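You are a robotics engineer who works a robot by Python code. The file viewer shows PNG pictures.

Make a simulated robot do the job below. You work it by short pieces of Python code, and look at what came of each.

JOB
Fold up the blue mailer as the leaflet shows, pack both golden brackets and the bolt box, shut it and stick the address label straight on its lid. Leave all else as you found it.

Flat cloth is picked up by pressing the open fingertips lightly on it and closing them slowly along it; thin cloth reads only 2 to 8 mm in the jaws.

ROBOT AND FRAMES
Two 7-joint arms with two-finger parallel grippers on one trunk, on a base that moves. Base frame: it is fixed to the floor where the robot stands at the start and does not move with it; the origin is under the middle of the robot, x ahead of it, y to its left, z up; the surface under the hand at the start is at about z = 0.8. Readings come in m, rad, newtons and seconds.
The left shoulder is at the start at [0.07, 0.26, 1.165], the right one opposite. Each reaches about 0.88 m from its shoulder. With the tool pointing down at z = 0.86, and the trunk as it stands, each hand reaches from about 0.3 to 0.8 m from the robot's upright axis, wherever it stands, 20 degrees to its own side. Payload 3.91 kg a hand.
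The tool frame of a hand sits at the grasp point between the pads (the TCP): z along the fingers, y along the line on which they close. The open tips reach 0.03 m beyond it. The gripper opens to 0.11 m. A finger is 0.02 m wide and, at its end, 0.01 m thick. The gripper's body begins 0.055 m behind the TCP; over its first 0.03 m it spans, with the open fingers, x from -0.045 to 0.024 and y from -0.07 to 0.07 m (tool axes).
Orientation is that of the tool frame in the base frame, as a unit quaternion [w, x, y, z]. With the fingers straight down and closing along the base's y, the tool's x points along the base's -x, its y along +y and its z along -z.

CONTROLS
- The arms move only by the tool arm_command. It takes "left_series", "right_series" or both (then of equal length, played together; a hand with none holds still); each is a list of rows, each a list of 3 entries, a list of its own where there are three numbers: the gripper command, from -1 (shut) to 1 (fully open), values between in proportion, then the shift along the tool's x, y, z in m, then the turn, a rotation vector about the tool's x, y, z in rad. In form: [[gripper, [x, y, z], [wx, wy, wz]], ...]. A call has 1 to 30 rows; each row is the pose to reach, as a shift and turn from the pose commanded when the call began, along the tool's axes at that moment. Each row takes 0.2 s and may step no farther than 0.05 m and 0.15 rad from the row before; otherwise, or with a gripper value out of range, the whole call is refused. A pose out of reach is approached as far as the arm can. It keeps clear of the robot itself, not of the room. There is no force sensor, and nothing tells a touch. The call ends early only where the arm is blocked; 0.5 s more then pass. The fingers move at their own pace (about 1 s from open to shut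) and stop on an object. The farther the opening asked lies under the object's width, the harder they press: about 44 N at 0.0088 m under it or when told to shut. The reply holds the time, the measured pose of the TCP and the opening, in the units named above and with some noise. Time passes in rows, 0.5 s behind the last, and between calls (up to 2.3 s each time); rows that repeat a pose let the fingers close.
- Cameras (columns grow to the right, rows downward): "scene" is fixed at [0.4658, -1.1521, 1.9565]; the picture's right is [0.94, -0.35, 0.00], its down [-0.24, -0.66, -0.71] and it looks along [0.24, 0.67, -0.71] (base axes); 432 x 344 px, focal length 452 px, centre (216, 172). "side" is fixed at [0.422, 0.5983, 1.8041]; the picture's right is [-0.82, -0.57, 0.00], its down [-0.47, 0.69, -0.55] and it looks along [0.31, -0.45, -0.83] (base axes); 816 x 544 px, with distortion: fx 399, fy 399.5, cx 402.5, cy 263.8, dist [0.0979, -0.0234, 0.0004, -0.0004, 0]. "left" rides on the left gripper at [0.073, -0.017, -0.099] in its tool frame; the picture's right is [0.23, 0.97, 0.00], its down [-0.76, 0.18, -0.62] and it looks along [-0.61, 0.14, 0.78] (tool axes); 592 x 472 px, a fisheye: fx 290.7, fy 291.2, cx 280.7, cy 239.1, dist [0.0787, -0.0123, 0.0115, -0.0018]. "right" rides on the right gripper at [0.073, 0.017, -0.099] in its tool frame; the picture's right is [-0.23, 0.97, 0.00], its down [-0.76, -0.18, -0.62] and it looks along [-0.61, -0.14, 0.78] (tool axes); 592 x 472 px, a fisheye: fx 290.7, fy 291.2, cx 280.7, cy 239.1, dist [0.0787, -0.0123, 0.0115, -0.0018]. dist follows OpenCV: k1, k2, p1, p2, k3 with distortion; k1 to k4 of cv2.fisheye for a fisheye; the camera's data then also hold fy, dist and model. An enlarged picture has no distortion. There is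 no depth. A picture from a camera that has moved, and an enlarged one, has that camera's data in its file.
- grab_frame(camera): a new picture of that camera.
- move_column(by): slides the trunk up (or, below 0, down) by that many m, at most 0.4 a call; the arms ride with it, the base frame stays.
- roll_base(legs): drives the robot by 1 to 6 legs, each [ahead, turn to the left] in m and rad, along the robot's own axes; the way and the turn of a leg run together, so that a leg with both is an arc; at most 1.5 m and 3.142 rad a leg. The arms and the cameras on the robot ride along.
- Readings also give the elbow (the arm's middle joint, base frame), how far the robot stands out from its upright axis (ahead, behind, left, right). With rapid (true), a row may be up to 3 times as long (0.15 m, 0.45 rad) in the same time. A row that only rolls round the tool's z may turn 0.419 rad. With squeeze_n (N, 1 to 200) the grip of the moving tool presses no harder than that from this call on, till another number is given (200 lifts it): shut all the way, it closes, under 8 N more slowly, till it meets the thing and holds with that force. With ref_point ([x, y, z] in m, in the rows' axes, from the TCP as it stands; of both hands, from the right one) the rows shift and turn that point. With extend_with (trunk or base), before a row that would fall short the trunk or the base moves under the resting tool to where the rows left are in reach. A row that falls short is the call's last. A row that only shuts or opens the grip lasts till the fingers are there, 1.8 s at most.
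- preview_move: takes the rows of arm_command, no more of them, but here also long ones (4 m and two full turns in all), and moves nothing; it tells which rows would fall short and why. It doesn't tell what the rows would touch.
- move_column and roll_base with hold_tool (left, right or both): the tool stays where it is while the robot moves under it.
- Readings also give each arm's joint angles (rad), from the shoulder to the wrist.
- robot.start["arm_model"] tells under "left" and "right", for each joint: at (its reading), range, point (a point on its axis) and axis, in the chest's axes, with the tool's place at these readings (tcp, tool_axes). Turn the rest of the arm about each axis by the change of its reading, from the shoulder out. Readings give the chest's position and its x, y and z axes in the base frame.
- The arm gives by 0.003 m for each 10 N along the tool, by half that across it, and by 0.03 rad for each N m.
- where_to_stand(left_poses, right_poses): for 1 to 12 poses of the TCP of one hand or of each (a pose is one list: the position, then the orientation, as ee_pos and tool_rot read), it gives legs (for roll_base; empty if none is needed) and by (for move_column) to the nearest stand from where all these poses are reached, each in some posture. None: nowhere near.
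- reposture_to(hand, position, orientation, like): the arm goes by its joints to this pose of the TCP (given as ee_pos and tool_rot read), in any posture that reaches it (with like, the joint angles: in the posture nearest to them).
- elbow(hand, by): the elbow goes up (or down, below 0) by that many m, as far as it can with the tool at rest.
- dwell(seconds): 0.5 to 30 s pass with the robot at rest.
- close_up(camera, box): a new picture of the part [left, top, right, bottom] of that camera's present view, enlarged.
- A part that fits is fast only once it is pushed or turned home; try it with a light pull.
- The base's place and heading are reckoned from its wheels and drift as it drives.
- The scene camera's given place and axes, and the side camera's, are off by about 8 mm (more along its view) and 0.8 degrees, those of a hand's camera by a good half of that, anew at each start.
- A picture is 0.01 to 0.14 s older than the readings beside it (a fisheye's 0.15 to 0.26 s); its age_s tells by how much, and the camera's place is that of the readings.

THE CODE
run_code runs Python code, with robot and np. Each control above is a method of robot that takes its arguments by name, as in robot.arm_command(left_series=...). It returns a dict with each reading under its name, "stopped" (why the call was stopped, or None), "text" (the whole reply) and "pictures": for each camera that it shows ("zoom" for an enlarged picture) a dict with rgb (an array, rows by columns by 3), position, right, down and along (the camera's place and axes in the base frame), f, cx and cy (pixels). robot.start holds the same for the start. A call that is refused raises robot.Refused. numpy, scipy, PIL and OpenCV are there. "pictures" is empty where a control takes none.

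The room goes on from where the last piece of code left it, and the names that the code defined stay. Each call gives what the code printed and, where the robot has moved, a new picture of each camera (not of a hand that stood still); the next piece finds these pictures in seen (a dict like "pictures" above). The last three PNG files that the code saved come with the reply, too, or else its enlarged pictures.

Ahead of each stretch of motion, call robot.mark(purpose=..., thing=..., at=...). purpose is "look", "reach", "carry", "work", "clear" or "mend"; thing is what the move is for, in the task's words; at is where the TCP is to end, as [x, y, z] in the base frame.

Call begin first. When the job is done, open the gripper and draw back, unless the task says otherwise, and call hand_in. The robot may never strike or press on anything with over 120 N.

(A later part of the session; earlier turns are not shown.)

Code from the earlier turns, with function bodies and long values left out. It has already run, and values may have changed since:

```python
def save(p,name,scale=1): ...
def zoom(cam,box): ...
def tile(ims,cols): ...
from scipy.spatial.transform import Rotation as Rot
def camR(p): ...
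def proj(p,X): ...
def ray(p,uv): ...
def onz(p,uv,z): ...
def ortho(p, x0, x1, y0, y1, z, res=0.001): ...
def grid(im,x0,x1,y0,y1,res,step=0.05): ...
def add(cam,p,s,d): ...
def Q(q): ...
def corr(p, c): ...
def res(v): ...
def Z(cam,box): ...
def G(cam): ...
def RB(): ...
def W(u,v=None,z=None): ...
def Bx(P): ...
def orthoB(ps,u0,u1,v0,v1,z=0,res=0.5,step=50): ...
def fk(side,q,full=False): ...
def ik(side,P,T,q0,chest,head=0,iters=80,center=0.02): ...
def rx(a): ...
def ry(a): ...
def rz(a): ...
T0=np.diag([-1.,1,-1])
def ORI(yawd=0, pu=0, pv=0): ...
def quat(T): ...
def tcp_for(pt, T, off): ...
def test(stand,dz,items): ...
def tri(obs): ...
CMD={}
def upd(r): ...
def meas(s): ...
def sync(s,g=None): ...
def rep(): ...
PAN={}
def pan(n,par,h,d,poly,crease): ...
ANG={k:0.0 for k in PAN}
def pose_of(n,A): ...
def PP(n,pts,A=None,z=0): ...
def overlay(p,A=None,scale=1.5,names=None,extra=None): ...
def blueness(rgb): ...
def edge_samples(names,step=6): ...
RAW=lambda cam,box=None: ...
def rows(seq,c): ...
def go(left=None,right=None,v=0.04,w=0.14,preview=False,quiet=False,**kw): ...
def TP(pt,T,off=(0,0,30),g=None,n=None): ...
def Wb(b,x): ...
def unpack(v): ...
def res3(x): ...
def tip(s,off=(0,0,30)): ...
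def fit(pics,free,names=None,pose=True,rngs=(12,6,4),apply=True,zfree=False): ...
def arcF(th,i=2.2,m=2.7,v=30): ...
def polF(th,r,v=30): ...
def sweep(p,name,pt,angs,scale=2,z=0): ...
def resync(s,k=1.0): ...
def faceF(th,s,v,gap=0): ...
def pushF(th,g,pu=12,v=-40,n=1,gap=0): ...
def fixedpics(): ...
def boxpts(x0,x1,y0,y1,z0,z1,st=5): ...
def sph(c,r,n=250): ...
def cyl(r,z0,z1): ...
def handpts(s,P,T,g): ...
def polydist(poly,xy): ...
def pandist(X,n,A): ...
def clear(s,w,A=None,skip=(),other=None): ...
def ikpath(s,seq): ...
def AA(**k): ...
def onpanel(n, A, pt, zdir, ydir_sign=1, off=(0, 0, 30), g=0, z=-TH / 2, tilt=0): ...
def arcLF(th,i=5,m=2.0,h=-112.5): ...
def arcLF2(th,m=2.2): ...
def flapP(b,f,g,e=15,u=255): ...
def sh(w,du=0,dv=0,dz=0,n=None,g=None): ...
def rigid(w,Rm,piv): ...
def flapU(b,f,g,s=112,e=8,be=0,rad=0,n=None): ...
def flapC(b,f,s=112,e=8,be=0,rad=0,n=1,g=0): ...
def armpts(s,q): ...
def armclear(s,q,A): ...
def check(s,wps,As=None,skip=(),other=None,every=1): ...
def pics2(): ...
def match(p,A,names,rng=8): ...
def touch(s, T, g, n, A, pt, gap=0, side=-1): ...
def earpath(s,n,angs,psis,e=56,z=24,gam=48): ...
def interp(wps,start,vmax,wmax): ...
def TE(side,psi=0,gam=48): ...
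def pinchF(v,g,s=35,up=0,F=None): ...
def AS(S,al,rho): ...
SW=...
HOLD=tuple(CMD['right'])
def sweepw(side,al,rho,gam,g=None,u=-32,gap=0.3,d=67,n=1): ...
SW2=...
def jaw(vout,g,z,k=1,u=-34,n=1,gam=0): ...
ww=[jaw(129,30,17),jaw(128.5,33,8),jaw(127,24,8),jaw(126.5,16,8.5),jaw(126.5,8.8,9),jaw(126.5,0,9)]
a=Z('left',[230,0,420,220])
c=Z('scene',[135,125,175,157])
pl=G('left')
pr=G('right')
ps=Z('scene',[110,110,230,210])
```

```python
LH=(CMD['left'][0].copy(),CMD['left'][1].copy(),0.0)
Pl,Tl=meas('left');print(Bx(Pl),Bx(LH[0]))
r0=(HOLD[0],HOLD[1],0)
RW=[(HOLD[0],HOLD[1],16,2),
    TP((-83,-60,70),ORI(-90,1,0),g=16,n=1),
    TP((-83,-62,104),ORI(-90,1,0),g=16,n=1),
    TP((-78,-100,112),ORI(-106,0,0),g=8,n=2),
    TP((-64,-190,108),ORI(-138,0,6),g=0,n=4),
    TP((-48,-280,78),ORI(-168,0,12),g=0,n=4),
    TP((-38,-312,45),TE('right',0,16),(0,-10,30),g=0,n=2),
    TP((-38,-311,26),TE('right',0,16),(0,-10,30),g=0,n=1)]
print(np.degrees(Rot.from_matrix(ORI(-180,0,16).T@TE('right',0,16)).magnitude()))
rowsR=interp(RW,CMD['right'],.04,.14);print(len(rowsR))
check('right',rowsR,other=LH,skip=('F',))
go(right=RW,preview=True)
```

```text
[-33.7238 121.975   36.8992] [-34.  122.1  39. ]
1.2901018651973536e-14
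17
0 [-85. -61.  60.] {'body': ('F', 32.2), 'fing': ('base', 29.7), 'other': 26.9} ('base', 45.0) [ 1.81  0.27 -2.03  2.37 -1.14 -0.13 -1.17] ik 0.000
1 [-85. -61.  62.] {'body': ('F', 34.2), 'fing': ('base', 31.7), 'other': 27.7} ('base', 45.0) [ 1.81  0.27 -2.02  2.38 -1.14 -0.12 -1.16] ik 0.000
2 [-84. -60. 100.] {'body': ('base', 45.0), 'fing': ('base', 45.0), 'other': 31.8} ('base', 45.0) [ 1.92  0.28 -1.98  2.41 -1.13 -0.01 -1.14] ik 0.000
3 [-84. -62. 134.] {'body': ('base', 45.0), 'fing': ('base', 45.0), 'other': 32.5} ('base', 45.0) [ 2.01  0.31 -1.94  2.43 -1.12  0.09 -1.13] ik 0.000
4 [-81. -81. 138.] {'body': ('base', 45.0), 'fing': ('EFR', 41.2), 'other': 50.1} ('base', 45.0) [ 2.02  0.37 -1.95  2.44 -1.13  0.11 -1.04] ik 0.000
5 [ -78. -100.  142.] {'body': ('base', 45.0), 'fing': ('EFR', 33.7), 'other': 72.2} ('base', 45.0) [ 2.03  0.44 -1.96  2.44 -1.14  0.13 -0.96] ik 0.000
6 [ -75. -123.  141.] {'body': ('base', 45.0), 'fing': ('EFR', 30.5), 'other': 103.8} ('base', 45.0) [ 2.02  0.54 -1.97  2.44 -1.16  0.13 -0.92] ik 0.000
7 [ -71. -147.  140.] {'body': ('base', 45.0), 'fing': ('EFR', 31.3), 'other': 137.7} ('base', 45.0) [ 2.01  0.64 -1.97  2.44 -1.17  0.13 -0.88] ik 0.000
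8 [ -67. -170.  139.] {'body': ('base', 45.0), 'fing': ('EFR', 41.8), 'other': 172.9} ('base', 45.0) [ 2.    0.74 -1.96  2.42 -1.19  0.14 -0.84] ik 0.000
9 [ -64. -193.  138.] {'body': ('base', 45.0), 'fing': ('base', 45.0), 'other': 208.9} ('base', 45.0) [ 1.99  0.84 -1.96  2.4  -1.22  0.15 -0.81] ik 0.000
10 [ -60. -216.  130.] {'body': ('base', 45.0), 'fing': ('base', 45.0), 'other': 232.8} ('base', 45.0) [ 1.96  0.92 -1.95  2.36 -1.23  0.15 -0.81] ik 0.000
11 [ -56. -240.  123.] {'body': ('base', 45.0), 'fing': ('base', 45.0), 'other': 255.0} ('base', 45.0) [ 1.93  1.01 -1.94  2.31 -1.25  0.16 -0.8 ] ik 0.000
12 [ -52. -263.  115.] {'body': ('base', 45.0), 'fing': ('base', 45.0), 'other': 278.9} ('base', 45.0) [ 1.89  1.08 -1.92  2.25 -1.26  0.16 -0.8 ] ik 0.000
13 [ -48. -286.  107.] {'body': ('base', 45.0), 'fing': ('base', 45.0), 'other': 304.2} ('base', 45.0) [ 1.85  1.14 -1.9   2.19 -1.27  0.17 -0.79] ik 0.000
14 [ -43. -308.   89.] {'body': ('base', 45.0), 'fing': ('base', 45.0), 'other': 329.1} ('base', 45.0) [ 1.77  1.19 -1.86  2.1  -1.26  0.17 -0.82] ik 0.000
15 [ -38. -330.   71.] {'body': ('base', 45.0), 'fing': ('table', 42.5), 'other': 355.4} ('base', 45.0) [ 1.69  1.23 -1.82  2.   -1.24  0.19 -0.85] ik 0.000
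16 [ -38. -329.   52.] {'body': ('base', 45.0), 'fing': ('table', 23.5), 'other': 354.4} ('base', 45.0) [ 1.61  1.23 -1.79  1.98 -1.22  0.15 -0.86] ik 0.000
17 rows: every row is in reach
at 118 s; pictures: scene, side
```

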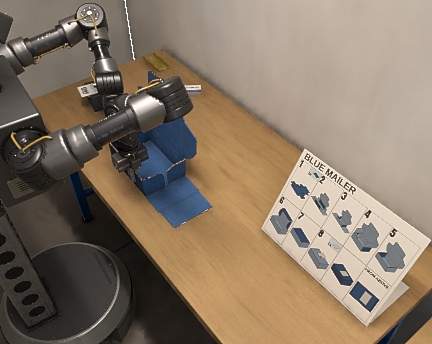

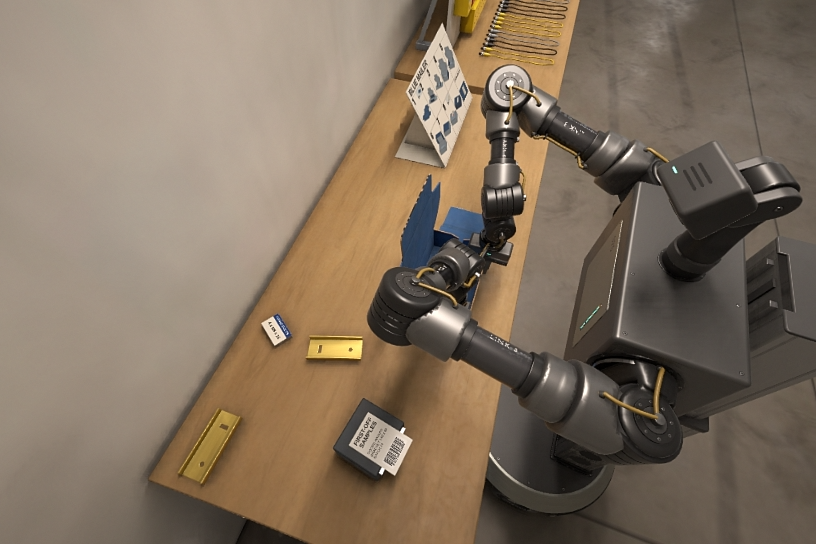

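```python
robot.mark(purpose='reach',thing='right side wall of the blue mailer',at=[float(x) for x in RW[-1][0]])
LT=sh(rigid(LH,rx(-4.5),(0,126,-3)),dz=4)
LW=[LH+(9,),LT+(6,)]
go(left=LW,right=RW)
pr=G('right');ps=Z('scene',[130,130,250,230])
ed=[W(*(rx(-4.5)@(np.array([u,-301,-1.4])-[0,126,-3])+[0,126,-3]+[0,0,4])) for u in(-57,-29,29,57)]
save(overlay(pr,extra=ed),'a.png');save(overlay(ps,scale=2,extra=ed),'b.png')
```

```text
left tcp [-32.5 124.7  42. ] err [ 1.5 -0.7 -1.2] rot [ 0.3 -0.  -0. ] w 8.6 q [ 1.8   0.09 -2.06  2.08 -0.99 -0.04  0.41]
right tcp [ -34.8 -329.3   50.7] err [ 3.2 -0.4 -1.4] rot [-0.1 -0.2  0.3] w 0.0 q [ 1.87  1.19 -2.14  1.99 -1.07  0.19 -0.84]
t 122.4 base [0.2071, 0.0181, 0.201] chest [0.2097, 0.021, 1.1537] stopped None
at 122 s; pictures: scene, right, left, side, a.png, b.png
```

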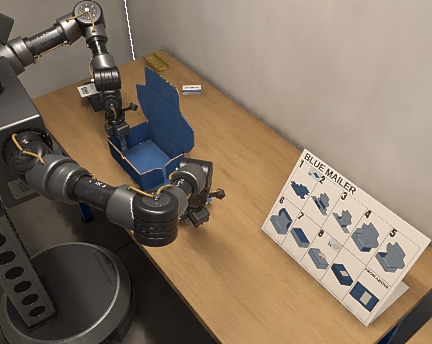

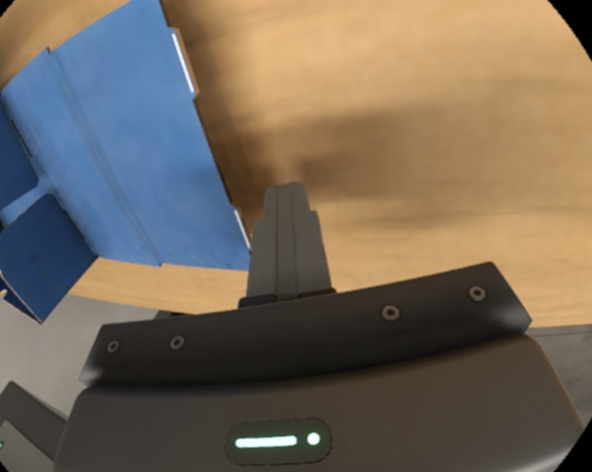

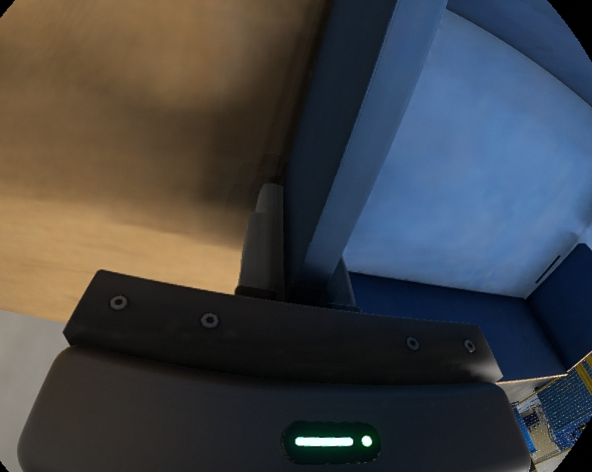

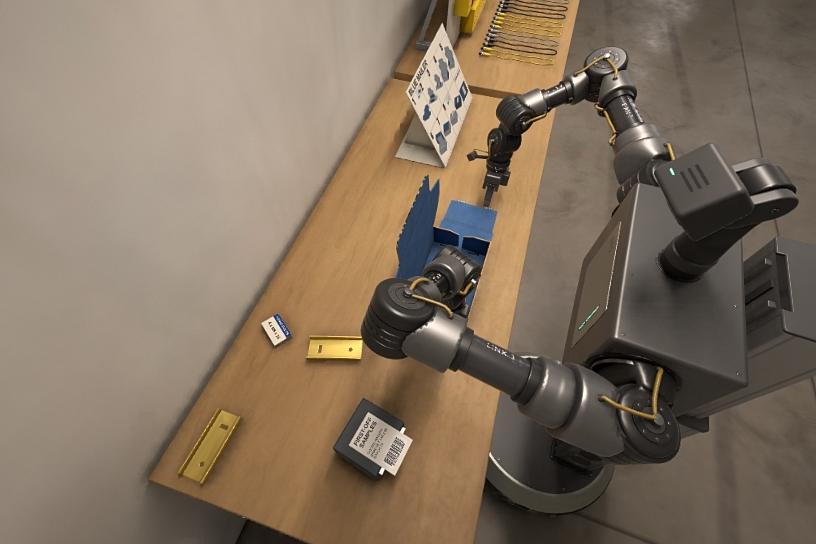

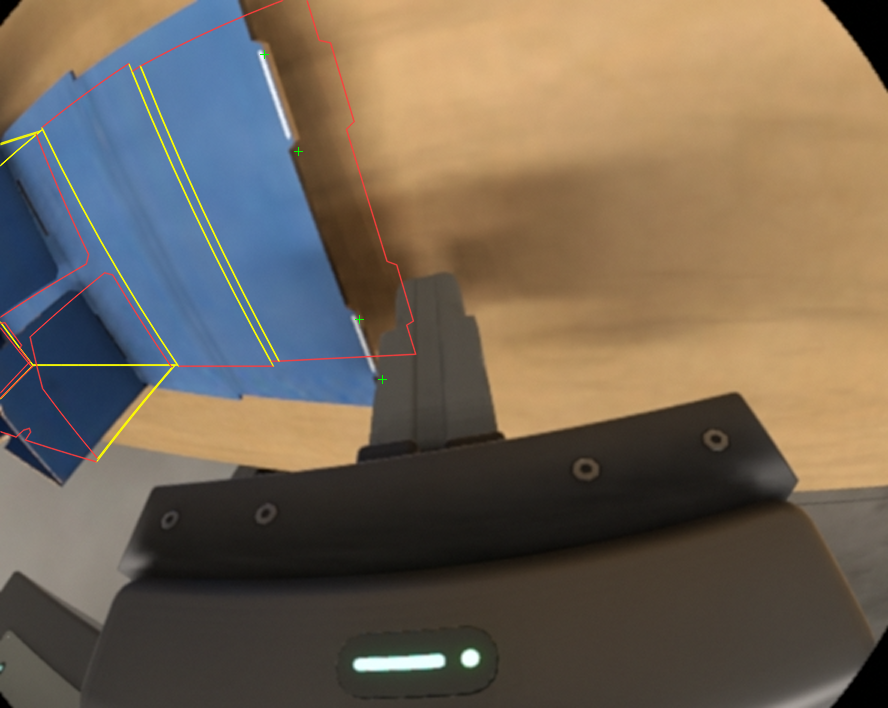

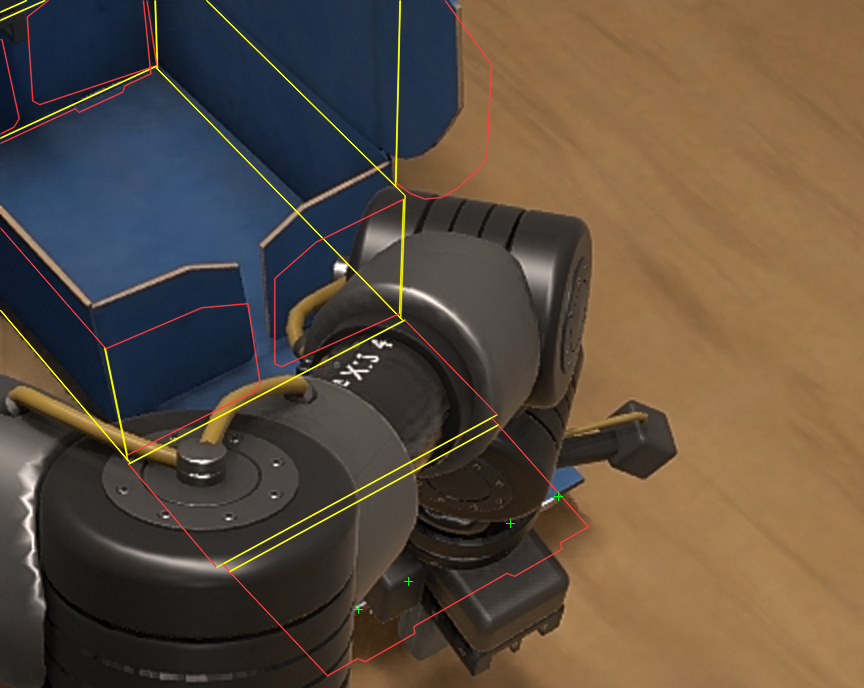

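```python
resync('right');resync('left')
LN=(W(-33.7,122.0,36.9),LH[1],0.0)
LP=sh(rigid(LN,rx(1.7),(0,126,-3)),dz=-3)
sw=[sweepw('right',*s,u=-34,gap=0) for s in SW[:11]]
wps=[TP((-37,-308,10),TE('right',0,16),(0,-10,30),g=0,n=1)]+[w for w,A in sw]
As=[ANG]+[A for w,A in sw]
check('right',wps,As,skip=('IR','OR','MR'),other=LP)
print([round(w[2],1) for w in wps])
print(len(interp(wps,CMD['right'],.04,.14)))
go(right=wps,preview=True)
```

```text
0 [ -37. -326.   36.] {'body': ('base', 45.0), 'fing': ('table', 7.5), 'other': 347.8} ('base', 45.0) [ 1.61  1.22 -1.85  1.98 -1.16  0.13 -0.86] ik 0.000
1 [ -34. -312.   37.] {'body': ('base', 45.0), 'fing': ('table', 8.6), 'other': 342.3} ('base', 45.0) [ 1.5   1.24 -1.73  1.95 -1.13  0.22 -0.91] ik 0.000
2 [ -34. -305.   61.] {'body': ('base', 45.0), 'fing': ('table', 32.9), 'other': 338.9} ('base', 45.0) [ 1.52  1.26 -1.67  1.97 -1.16  0.29 -0.89] ik 0.000
3 [ -34. -291.   91.] {'body': ('base', 45.0), 'fing': ('base', 45.0), 'other': 327.8} ('base', 45.0) [ 1.58  1.26 -1.65  2.01 -1.18  0.34 -0.82] ik 0.000
4 [ -34. -269.  120.] {'body': ('base', 45.0), 'fing': ('base', 45.0), 'other': 306.8} ('base', 45.0) [ 1.64  1.25 -1.64  2.07 -1.17  0.39 -0.72] ik 0.000
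5 [ -34. -240.  144.] {'body': ('base', 45.0), 'fing': ('base', 45.0), 'other': 274.1} ('base', 45.0) [ 1.74  1.19 -1.67  2.15 -1.18  0.37 -0.57] ik 0.000
6 [ -34. -211.  159.] {'body': ('base', 45.0), 'fing': ('base', 45.0), 'other': 238.1} ('base', 45.0) [ 1.81  1.11 -1.69  2.21 -1.17  0.35 -0.43] ik 0.000
7 [ -34. -181.  163.] {'body': ('base', 45.0), 'fing': ('base', 45.0), 'other': 199.8} ('base', 45.0) [ 1.85  1.02 -1.72  2.26 -1.15  0.31 -0.3 ] ik 0.000
8 [ -34. -156.  160.] {'body': ('base', 45.0), 'fing': ('base', 45.0), 'other': 167.4} ('base', 45.0) [ 1.86  0.94 -1.74  2.29 -1.13  0.26 -0.2 ] ik 0.000
9 [ -34. -138.  150.] {'body': ('LFR', 42.7), 'fing': ('base', 45.0), 'other': 142.5} ('base', 45.0) [ 1.84  0.88 -1.75  2.3  -1.11  0.21 -0.15] ik 0.000
10 [ -34. -130.  137.] {'body': ('LFR', 36.0), 'fing': ('EFR', 38.1), 'other': 129.5} ('base', 45.0) [ 1.81  0.84 -1.76  2.3  -1.11  0.17 -0.13] ik 0.000
11 [ -34. -121.  123.] {'body': ('LFR', 32.6), 'fing': ('EFR', 26.5), 'other': 121.8} ('base', 45.0) [ 1.77  0.81 -1.77  2.29 -1.1   0.12 -0.12] ik 0.000
[0, 0, 0, 0, 0, 10, 25, 45, 62, 78, 88, 88]
12
12 rows: every row is in reach
at 122 s; pictures: scene, side
```

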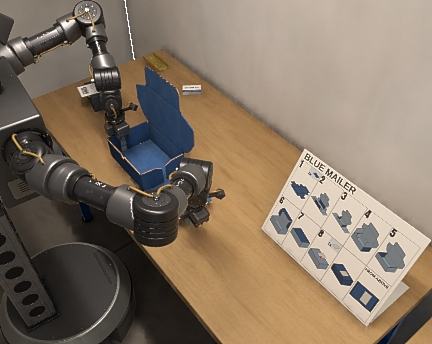

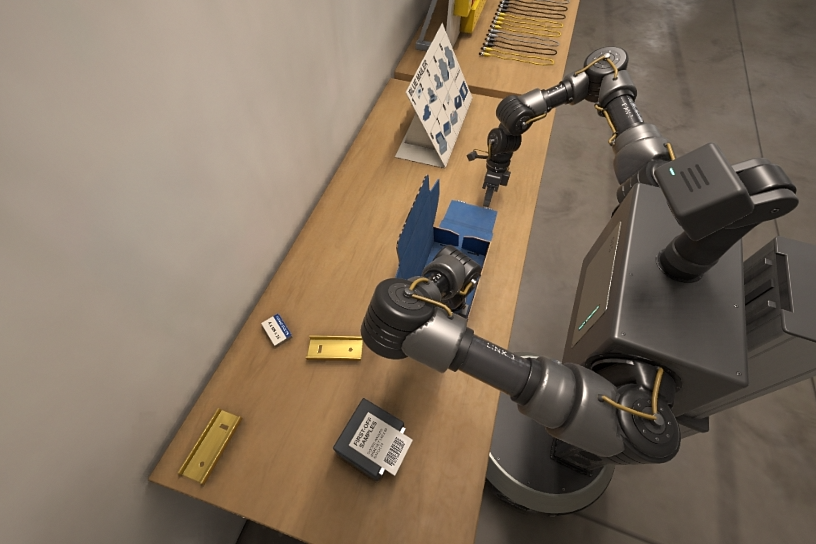

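```python
robot.mark(purpose='work',thing='right side wall of the blue mailer (fold up and roll over)',at=[float(x) for x in wps[-1][0]])
wps[1]=wps[1][:3]+(2,);wps[2]=wps[2][:3]+(2,)
go(left=[tuple(CMD['left'])+(3,),LP+(3,)],right=wps)
A=As[-1]
pr=G('right');ps=Z('scene',[110,110,230,210]);pl=G('left')
save(overlay(pr,A),'a.png');save(overlay(ps,A,scale=2),'b.png');save(overlay(Z('side',[380,170,530,300]),A,scale=1.3),'c.png')
```

```text
left tcp [-34.3 121.8  38.6] err [-0.6  1.   4.8] rot [-1.1 -0.1  0.1] w 8.6 q [ 1.81  0.01 -2.07  2.03 -1.04  0.01  0.44]
right tcp [ -35.9 -120.8  124.4] err [-1.9  0.6  1.3] rot [ 0.1 -0.1 -0.1] w 88.3 q [ 1.88  0.8  -1.92  2.3  -0.98  0.12 -0.11]
t 125.7 base [0.2071, 0.0181, 0.201] chest [0.208, 0.0223, 1.1534] stopped None
at 126 s; pictures: scene, right, left, side, a.png, b.png, c.png
```

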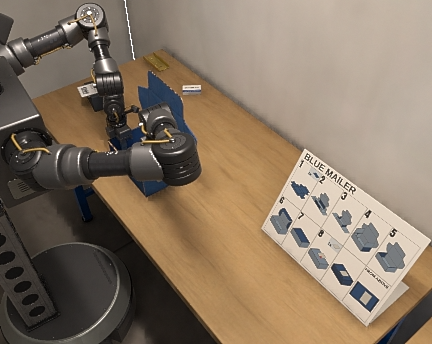

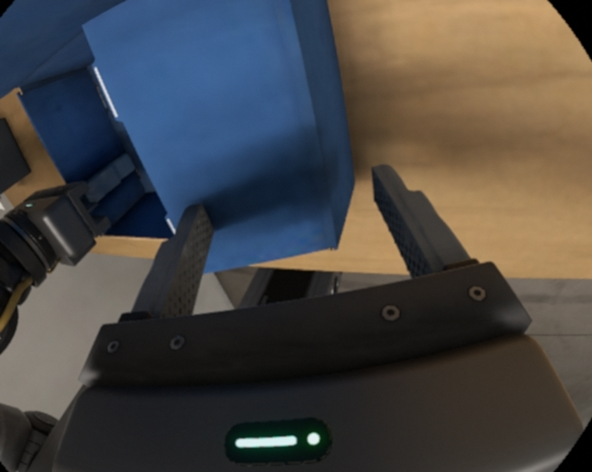

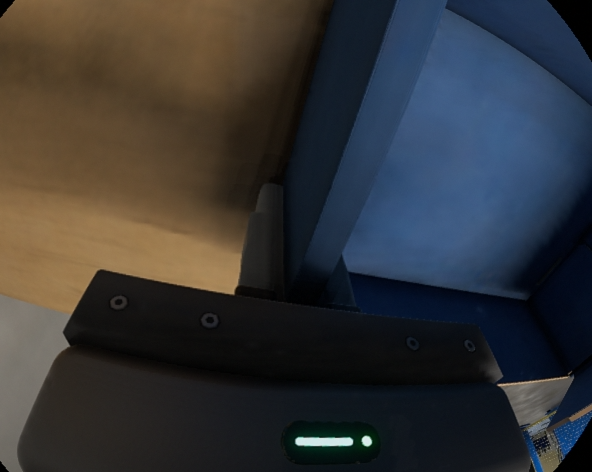

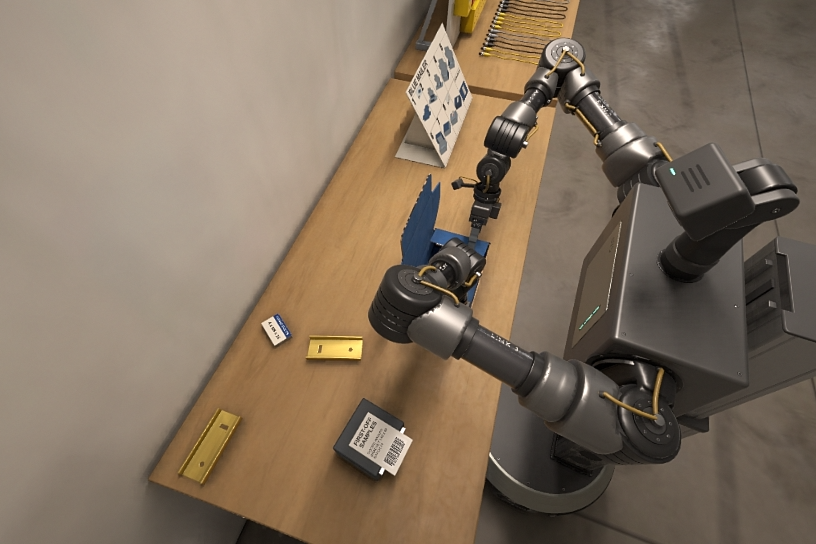

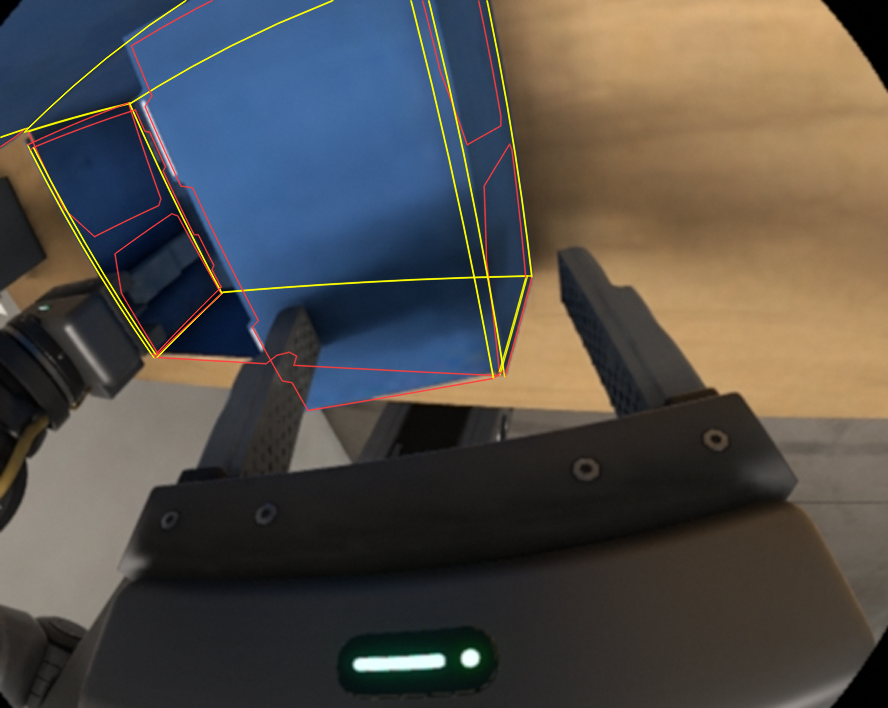

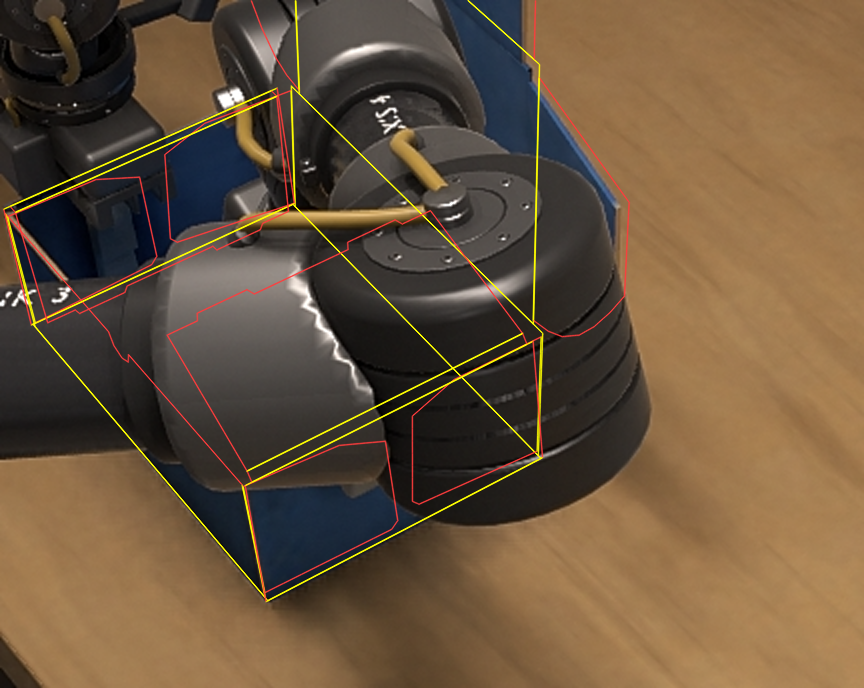

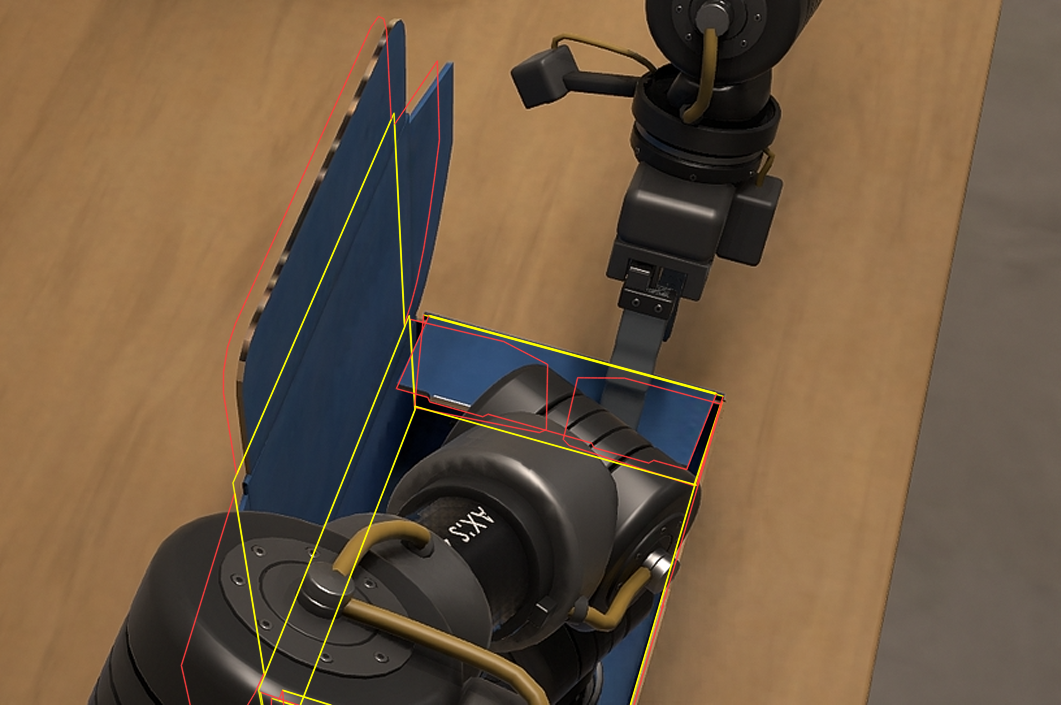

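```python
s2=[sweepw('right',*s,u=-34,gap=0) for s in SW2]
def tips(w):
    return [Bx(w[0]+w[1]@np.array([0,s*w[2]/2000,0.03])).round(1) for s in(-1,1)]
for (w,A),s in zip(s2,SW2): print(s,round(w[2],1),tips(w))
JW=[jaw(129,30,17,-1),jaw(128.5,33,8,-1),jaw(127,24,8,-1),jaw(126.5,16,8.5,-1),jaw(126.5,8.8,9,-1),jaw(126.5,0,9,-1)]
for w in JW: print(round(w[2],1),tips(w))
check('right',[w for w,A in s2]+JW,[A for w,A in s2]+[AS('R',90,r) for r in(162,162,168,175,180,180)],skip=('IR','OR','MR','EFR'),other=LP)
```

```text
(90, 80, 20, 80) 80 [array([-34. , -66.3,  98.2]), array([ -34. , -141.4,   70.8])]
(90, 87, 20, 72) 72 [array([-34., -65.,  91.]), array([ -34. , -132.7,   66.4])]
(90, 95, 19, None) 66.3 [array([-34. , -64.7,  82.8]), array([ -34. , -127.4,   61.2])]
(90, 108, 15, None) 63.0 [array([-34. , -66.5,  69.5]), array([ -34. , -127.4,   53.2])]
(90, 118, 12, None) 58.8 [array([-34. , -69.9,  59.9]), array([ -34. , -127.4,   47.6])]
(90, 127, 10, None) 54.0 [array([-34. , -74.3,  51.8]), array([ -34. , -127.4,   42.4])]
(90, 135, 8, None) 48.7 [array([-34. , -79.2,  45.3]), array([ -34. , -127.4,   38.5])]
(90, 143, 6, None) 42.7 [array([-34. , -84.9,  39.5]), array([ -34. , -127.4,   35.1])]
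(90, 150, 3, None) 37.0 [array([-34. , -90.5,  35.2]), array([ -34. , -127.4,   33.3])]
(90, 156, 2, None) 31.8 [array([-34. , -95.7,  32. ]), array([ -34. , -127.4,   30.9])]
(90, 162, 1, None) 26.3 [array([ -34. , -101.1,   29.5]), array([ -34. , -127.4,   29. ])]
30 [array([-34., -99.,  17.]), array([ -34., -129.,   17.])]
33 [array([-34. , -95.5,   8. ]), array([ -34. , -128.5,    8. ])]
24 [array([ -34., -103.,    8.]), array([ -34., -127.,    8.])]
16 [array([ -34. , -110.5,    8.5]), array([ -34. , -126.5,    8.5])]
8.8 [array([ -34. , -117.7,    9. ]), array([ -34. , -126.5,    9. ])]
0 [array([ -34. , -122.1,    9. ]), array([ -34. , -122.1,    9. ])]
0 [ -34. -114.  113.] {'body': ('LFR', 31.6), 'fing': ('EBR', 37.8), 'other': 118.6} ('base', 45.0) [ 1.77  0.79 -1.8   2.28 -1.07  0.09 -0.12] ik 0.000
1 [ -34. -109.  107.] {'body': ('LFR', 31.0), 'fing': ('EBR', 34.4), 'other': 117.6} ('base', 45.0) [ 1.73  0.78 -1.77  2.28 -1.08  0.07 -0.12] ik 0.000
2 [ -34. -106.  100.] {'body': ('LFR', 30.4), 'fing': ('EBR', 33.0), 'other': 117.4} ('base', 45.0) [ 1.72  0.76 -1.78  2.28 -1.09  0.05 -0.1 ] ik 0.000
3 [ -34. -105.   90.] {'body': ('LFR', 29.6), 'fing': ('EBR', 32.2), 'other': 119.6} ('base', 45.0) [ 1.74  0.7  -1.83  2.27 -1.12  0.02 -0.06] ik 0.000
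4 [ -34. -105.   83.] {'body': ('LFR', 29.0), 'fing': ('EBR', 31.7), 'other': 121.2} ('base', 45.0) [ 1.75  0.65 -1.87  2.27 -1.13 -0.   -0.03] ik 0.000
5 [ -34. -106.   77.] {'body': ('LFR', 28.5), 'fing': ('EBR', 31.1), 'other': 120.0} ('base', 45.0) [ 1.76  0.62 -1.89  2.26 -1.14 -0.02 -0.02] ik 0.000
6 [ -34. -107.   72.] {'body': ('LFR', 28.1), 'fing': ('EBR', 30.7), 'other': 119.4} ('base', 45.0) [ 1.76  0.59 -1.92  2.25 -1.15 -0.03  0.  ] ik 0.000
7 [ -34. -109.   67.] {'body': ('LFR', 27.7), 'fing': ('EBR', 30.4), 'other': 119.3} ('base', 45.0) [ 1.77  0.56 -1.94  2.25 -1.15 -0.03  0.02] ik 0.000
8 [ -34. -111.   64.] {'body': ('LFR', 27.5), 'fing': ('EBR', 30.2), 'other': 117.6} ('base', 45.0) [ 1.79  0.52 -1.98  2.24 -1.17 -0.04  0.05] ik 0.000
9 [ -34. -113.   61.] {'body': ('LFR', 27.3), 'fing': ('EBR', 30.0), 'other': 118.8} ('base', 45.0) [ 1.79  0.51 -1.99  2.24 -1.17 -0.04  0.06] ik 0.000
10 [ -34. -115.   59.] {'body': ('LFR', 27.1), 'fing': ('base', 29.0), 'other': 119.8} ('base', 45.0) [ 1.79  0.49 -2.01  2.23 -1.18 -0.04  0.06] ik 0.000
11 [ -34. -114.   47.] {'body': ('IR', 17.6), 'fing': ('base', 17.0), 'other': 117.5} ('base', 45.0) [ 1.77  0.47 -2.02  2.22 -1.18 -0.07  0.07] ik 0.000
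12 [ -34. -112.   38.] {'body': ('IR', 8.4), 'fing': ('base', 8.0), 'other': 115.5} ('base', 45.0) [ 1.74  0.47 -2.02  2.21 -1.18 -0.09  0.06] ik 0.000
13 [ -34. -115.   38.] {'body': ('IR', 8.9), 'fing': ('base', 8.0), 'other': 118.5} ('base', 45.0) [ 1.74  0.48 -2.02  2.21 -1.18 -0.09  0.05] ik 0.000
14 [ -34. -119.   38.] {'body': ('MR', 9.6), 'fing': ('base', 8.5), 'other': 122.0} ('base', 45.0) [ 1.74  0.49 -2.02  2.21 -1.18 -0.09  0.05] ik 0.000
15 [ -34. -122.   39.] {'body': ('MR', 10.3), 'fing': ('base', 9.0), 'other': 125.6} ('base', 45.0) [ 1.74  0.5  -2.02  2.21 -1.18 -0.09  0.04] ik 0.000
16 [ -34. -122.   39.] {'body': ('MR', 10.3), 'fing': ('base', 9.0), 'other': 125.6} ('base', 45.0) [ 1.74  0.5  -2.02  2.21 -1.18 -0.09  0.04] ik 0.000
at 126 s; pictures: none, as the robot has not moved
```

```python
JW=[jaw(128,34,25,-1),jaw(128,32,16,-1),jaw(128,29,8,-1),jaw(127,24,8,-1),jaw(126.5,16,8.5,-1),jaw(126.5,8.8,9,-1),jaw(126.5,0,9,-1)]
robot.mark(purpose='work',thing='right side wall of the blue mailer (roll inner wall down, tabs into the slots)',at=[float(x) for x in JW[-1][0]])
go(right=[w for w,A in s2[:9]]+JW)
A=AS('R',90,180)
pr=G('right');pl=G('left')
save(overlay(pr,A),'a.png');save(Z('left',[440,150,592,330]),'b.png');save(overlay(Z('side',[380,170,530,300]),A,scale=1.3),'c.png')
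```

```text
left tcp [-32.8 123.4  36.3] err [0.9 2.6 2.5] rot [-1.1 -0.1  0.1] w 8.6 q [ 1.8   0.02 -2.07  2.03 -1.04  0.    0.44]
right tcp [ -36.8 -121.9   45.8] err [-2.8  0.2  6.8] rot [-0.3 -0.2 -0. ] w 8.9 q [ 1.79  0.47 -2.09  2.23 -1.13 -0.09  0.06]
t 129.6 base [0.2071, 0.0181, 0.201] chest [0.2069, 0.0213, 1.1556] stopped None
at 130 s; pictures: scene, right, side, a.png, b.png, c.png
```

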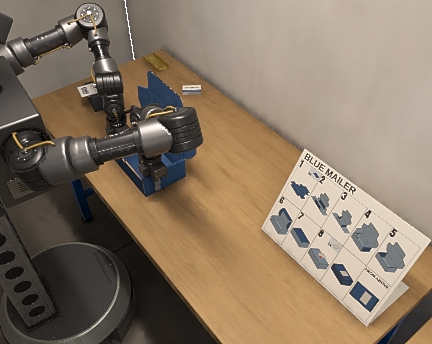

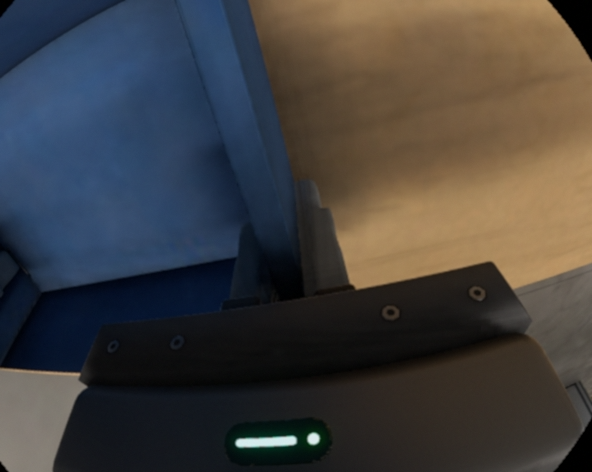

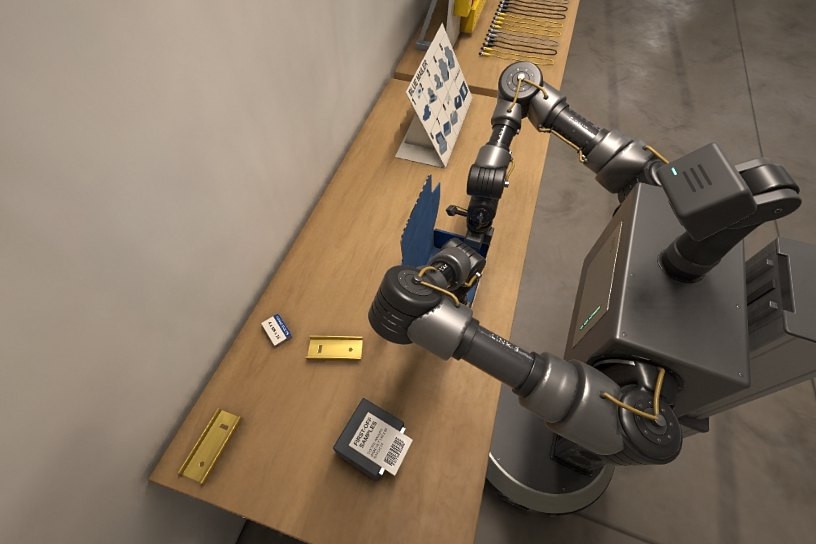

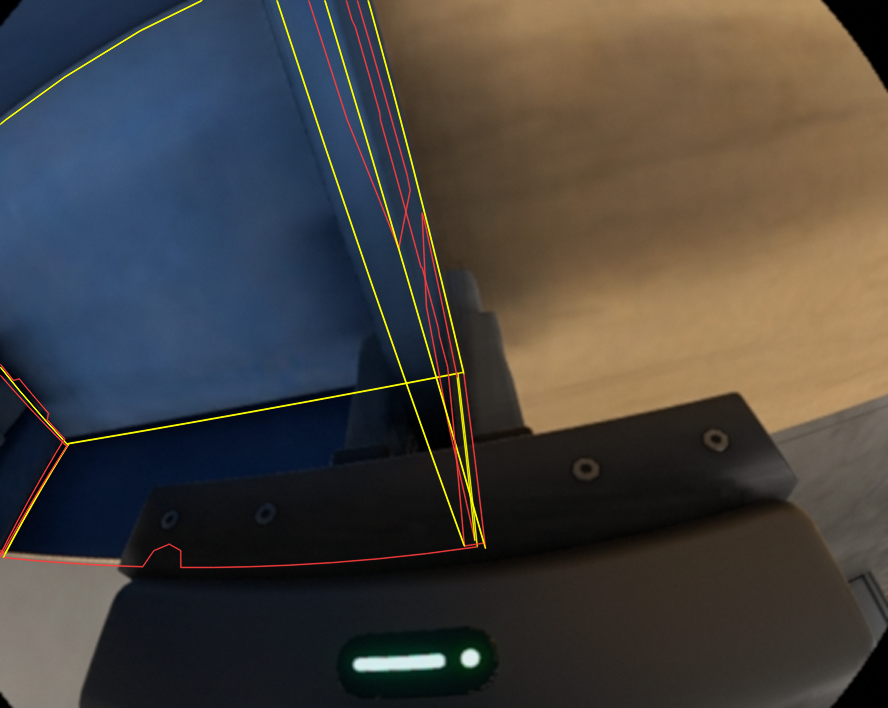

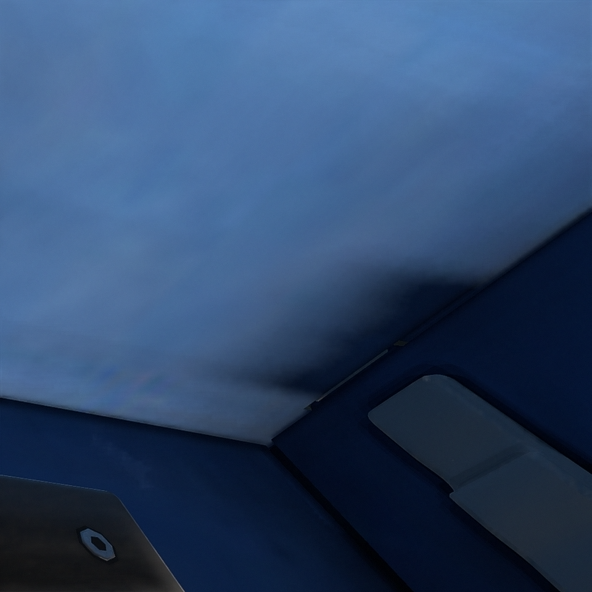

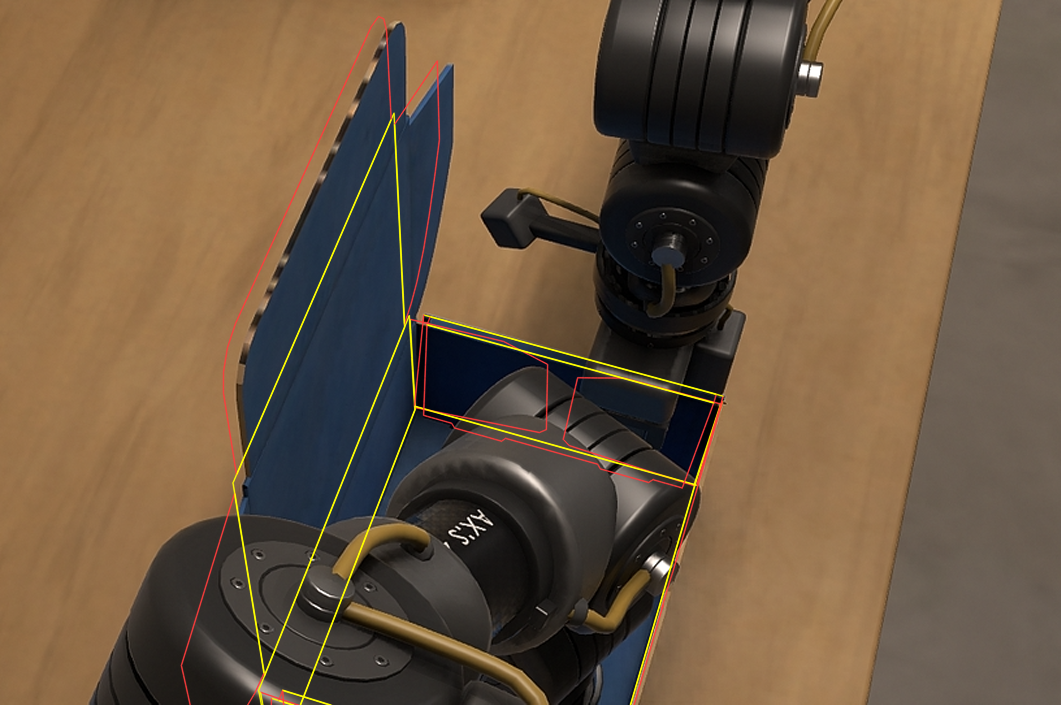

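```python
ANG.update(OR=90,MR=90,IR=90)
a=Z('scene',[262,195,352,285]);b=Z('scene',[300,215,390,305]);c=Z('scene',[335,240,425,330]);d=Z('scene',[340,180,430,270])
save(tile([a['rgb'],b['rgb'],c['rgb'],d['rgb']],2),'a.png',1.6)
p1=Z('side',[250,295,380,385]);p2=Z('side',[150,395,285,495]);
save(p1,'b.png');save(p2,'c.png')
```

```text
at 130 s; pictures: a.png, b.png, c.png
```

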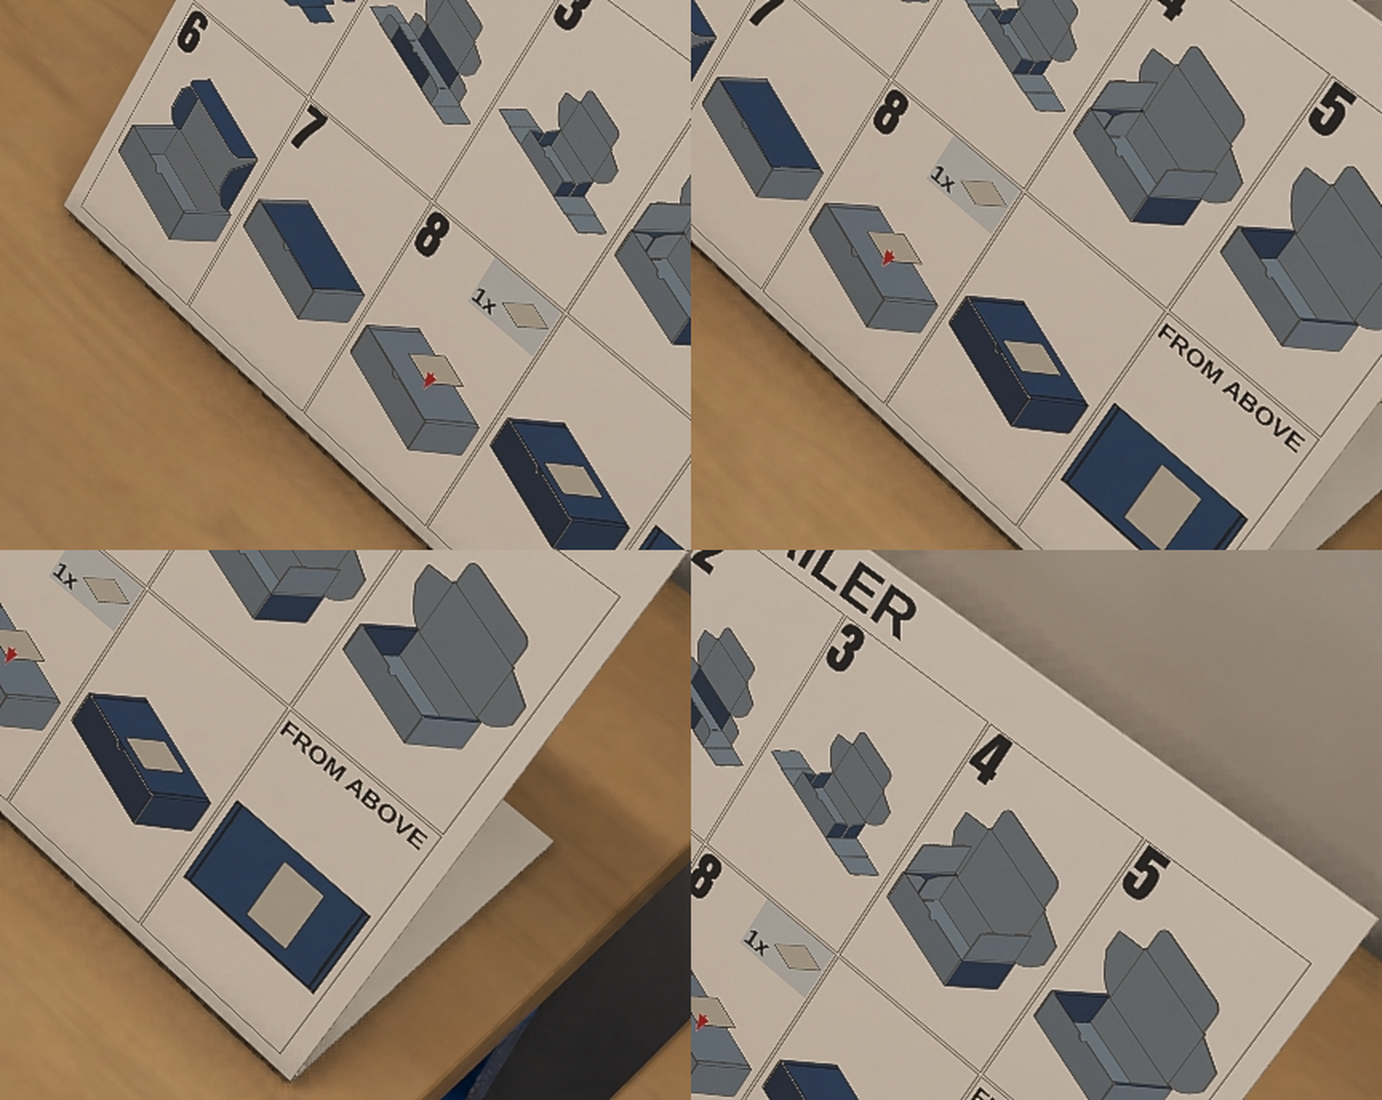

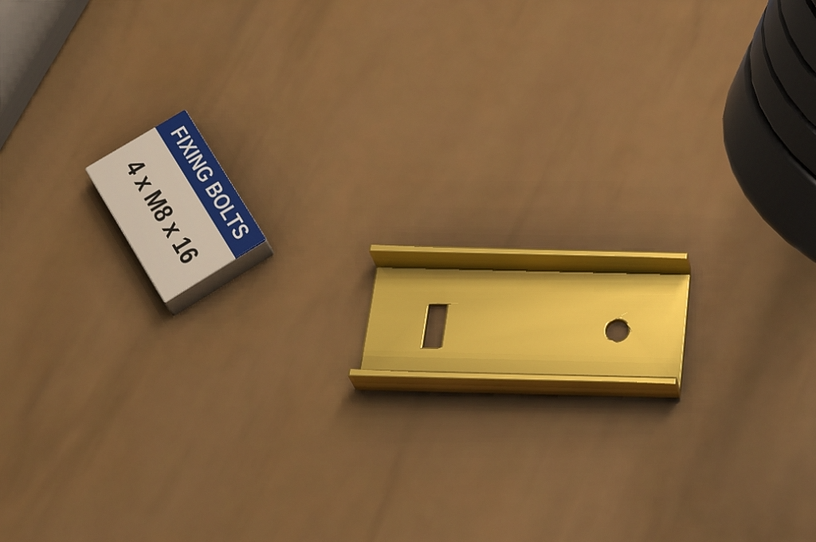

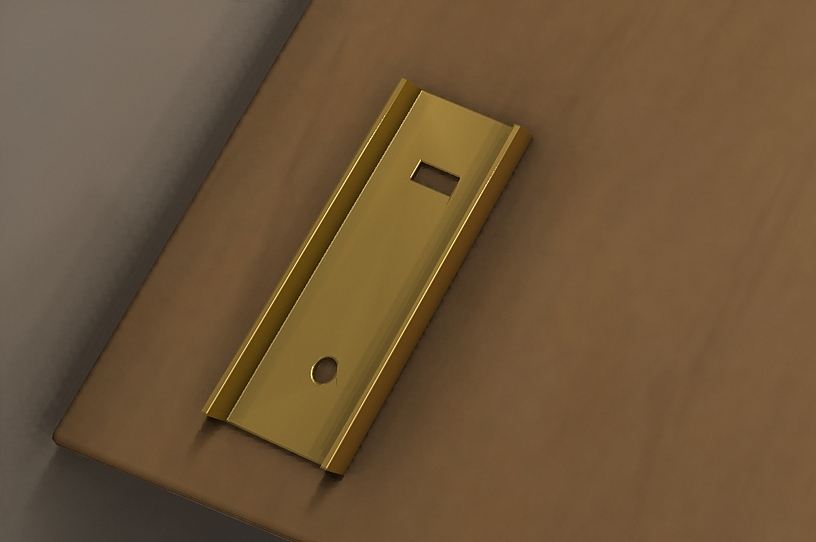

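```python
s1=Z('scene',[135,45,215,109])
save(s1,'a.png',2.5)
def rect(p,uvs,z):
    X=onz(p,np.array(uvs,float),z);c=X.mean(0);e=[np.linalg.norm(X[i]-X[(i+1)%4])*1000 for i in range(4)]
    d=(X[1]-X[0])+(X[2]-X[3]);return c,np.round(e,1),np.degrees(np.arctan2(d[1],d[0])),X
for z in(0.82,0.825,0.83):
    print('bolt',z,rect(p1,[(186,111),(267,240),(166,302),(86,168)],z)[:3])
print(onz(p1,np.array([(172,313),(273,252)],float),0.8))
for z in(0.82,0.825,0.83): print(z,onz(p1,np.array([(166,302),(267,240)],float),z))
for z in(0.812,0.816,0.82):
    print('b1',z,rect(p1,[(689,254),(371,245),(350,376),(677,385)],z)[:3])
    print('b2',z,rect(p2,[(401,78),(201,412),(329,470),(519,126)],z)[:3])
print(onz(p2,np.array([(343,474),(534,139)],float),0.8), onz(p1,np.array([(356,391),(680,398)],float),0.8))
for z in(0.812,0.816,0.82): print(z,onz(p2,np.array([(329,470),(519,126)],float),z),onz(p1,np.array([(350,376),(677,385)],float),z))
```

```text
bolt 0.82 (array([0.9553, 0.4217, 0.82  ]), array([78.7, 49. , 79.5, 49.2]), np.float64(160.9512899600768))
bolt 0.825 (array([0.9526, 0.4226, 0.825 ]), array([78.3, 48.8, 79.1, 48.9]), np.float64(160.95128996007685))
bolt 0.83 (array([0.9499, 0.4236, 0.83  ]), array([77.9, 48.5, 78.7, 48.7]), np.float64(160.95128996007685))
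[[0.9304 0.457  0.8   ]
 [0.9135 0.4104 0.8   ]]
0.82 [[0.926  0.4578 0.82  ]
 [0.9098 0.4115 0.82  ]]
0.825 [[0.9234 0.4585 0.825 ]
 [0.9073 0.4125 0.825 ]]
0.83 [[0.9208 0.4592 0.83  ]
 [0.9049 0.4134 0.83  ]]
b1 0.812 (array([0.7979, 0.3726, 0.812 ]), array([141.7,  60.6, 141.1,  60.3]), np.float64(32.77347103966045))
b2 0.812 (array([0.8808, 0.7019, 0.812 ]), array([140.8,  61.4, 140.9,  59.9]), np.float64(104.77303157745396))
b1 0.816 (array([0.7964, 0.3735, 0.816 ]), array([141.1,  60.4, 140.5,  60.1]), np.float64(32.77347103966042))
b2 0.816 (array([0.8789, 0.7016, 0.816 ]), array([140.2,  61.2, 140.3,  59.7]), np.float64(104.77303157745398))
b1 0.82 (array([0.7948, 0.3744, 0.82  ]), array([140.5,  60.1, 140. ,  59.9]), np.float64(32.77347103966047))
b2 0.82 (array([0.8771, 0.7012, 0.82  ]), array([139.6,  60.9, 139.8,  59.5]), np.float64(104.77303157745398))
[[0.8323 0.762  0.8   ]
 [0.8657 0.6266 0.8   ]] [[0.839  0.4377 0.8   ]
 [0.7211 0.3606 0.8   ]]
0.812 [[0.8331 0.7623 0.812 ]
 [0.8698 0.6263 0.812 ]] [[0.8407 0.4362 0.812 ]
 [0.7221 0.3597 0.812 ]]
0.816 [[0.8315 0.7617 0.816 ]
 [0.868  0.6262 0.816 ]] [[0.839  0.4368 0.816 ]
 [0.7209 0.3606 0.816 ]]
0.82 [[0.8298 0.761  0.82  ]
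 [0.8661 0.6261 0.82  ]] [[0.8373 0.4375 0.82  ]
 [0.7197 0.3616 0.82  ]]
at 130 s; pictures: a.png
```

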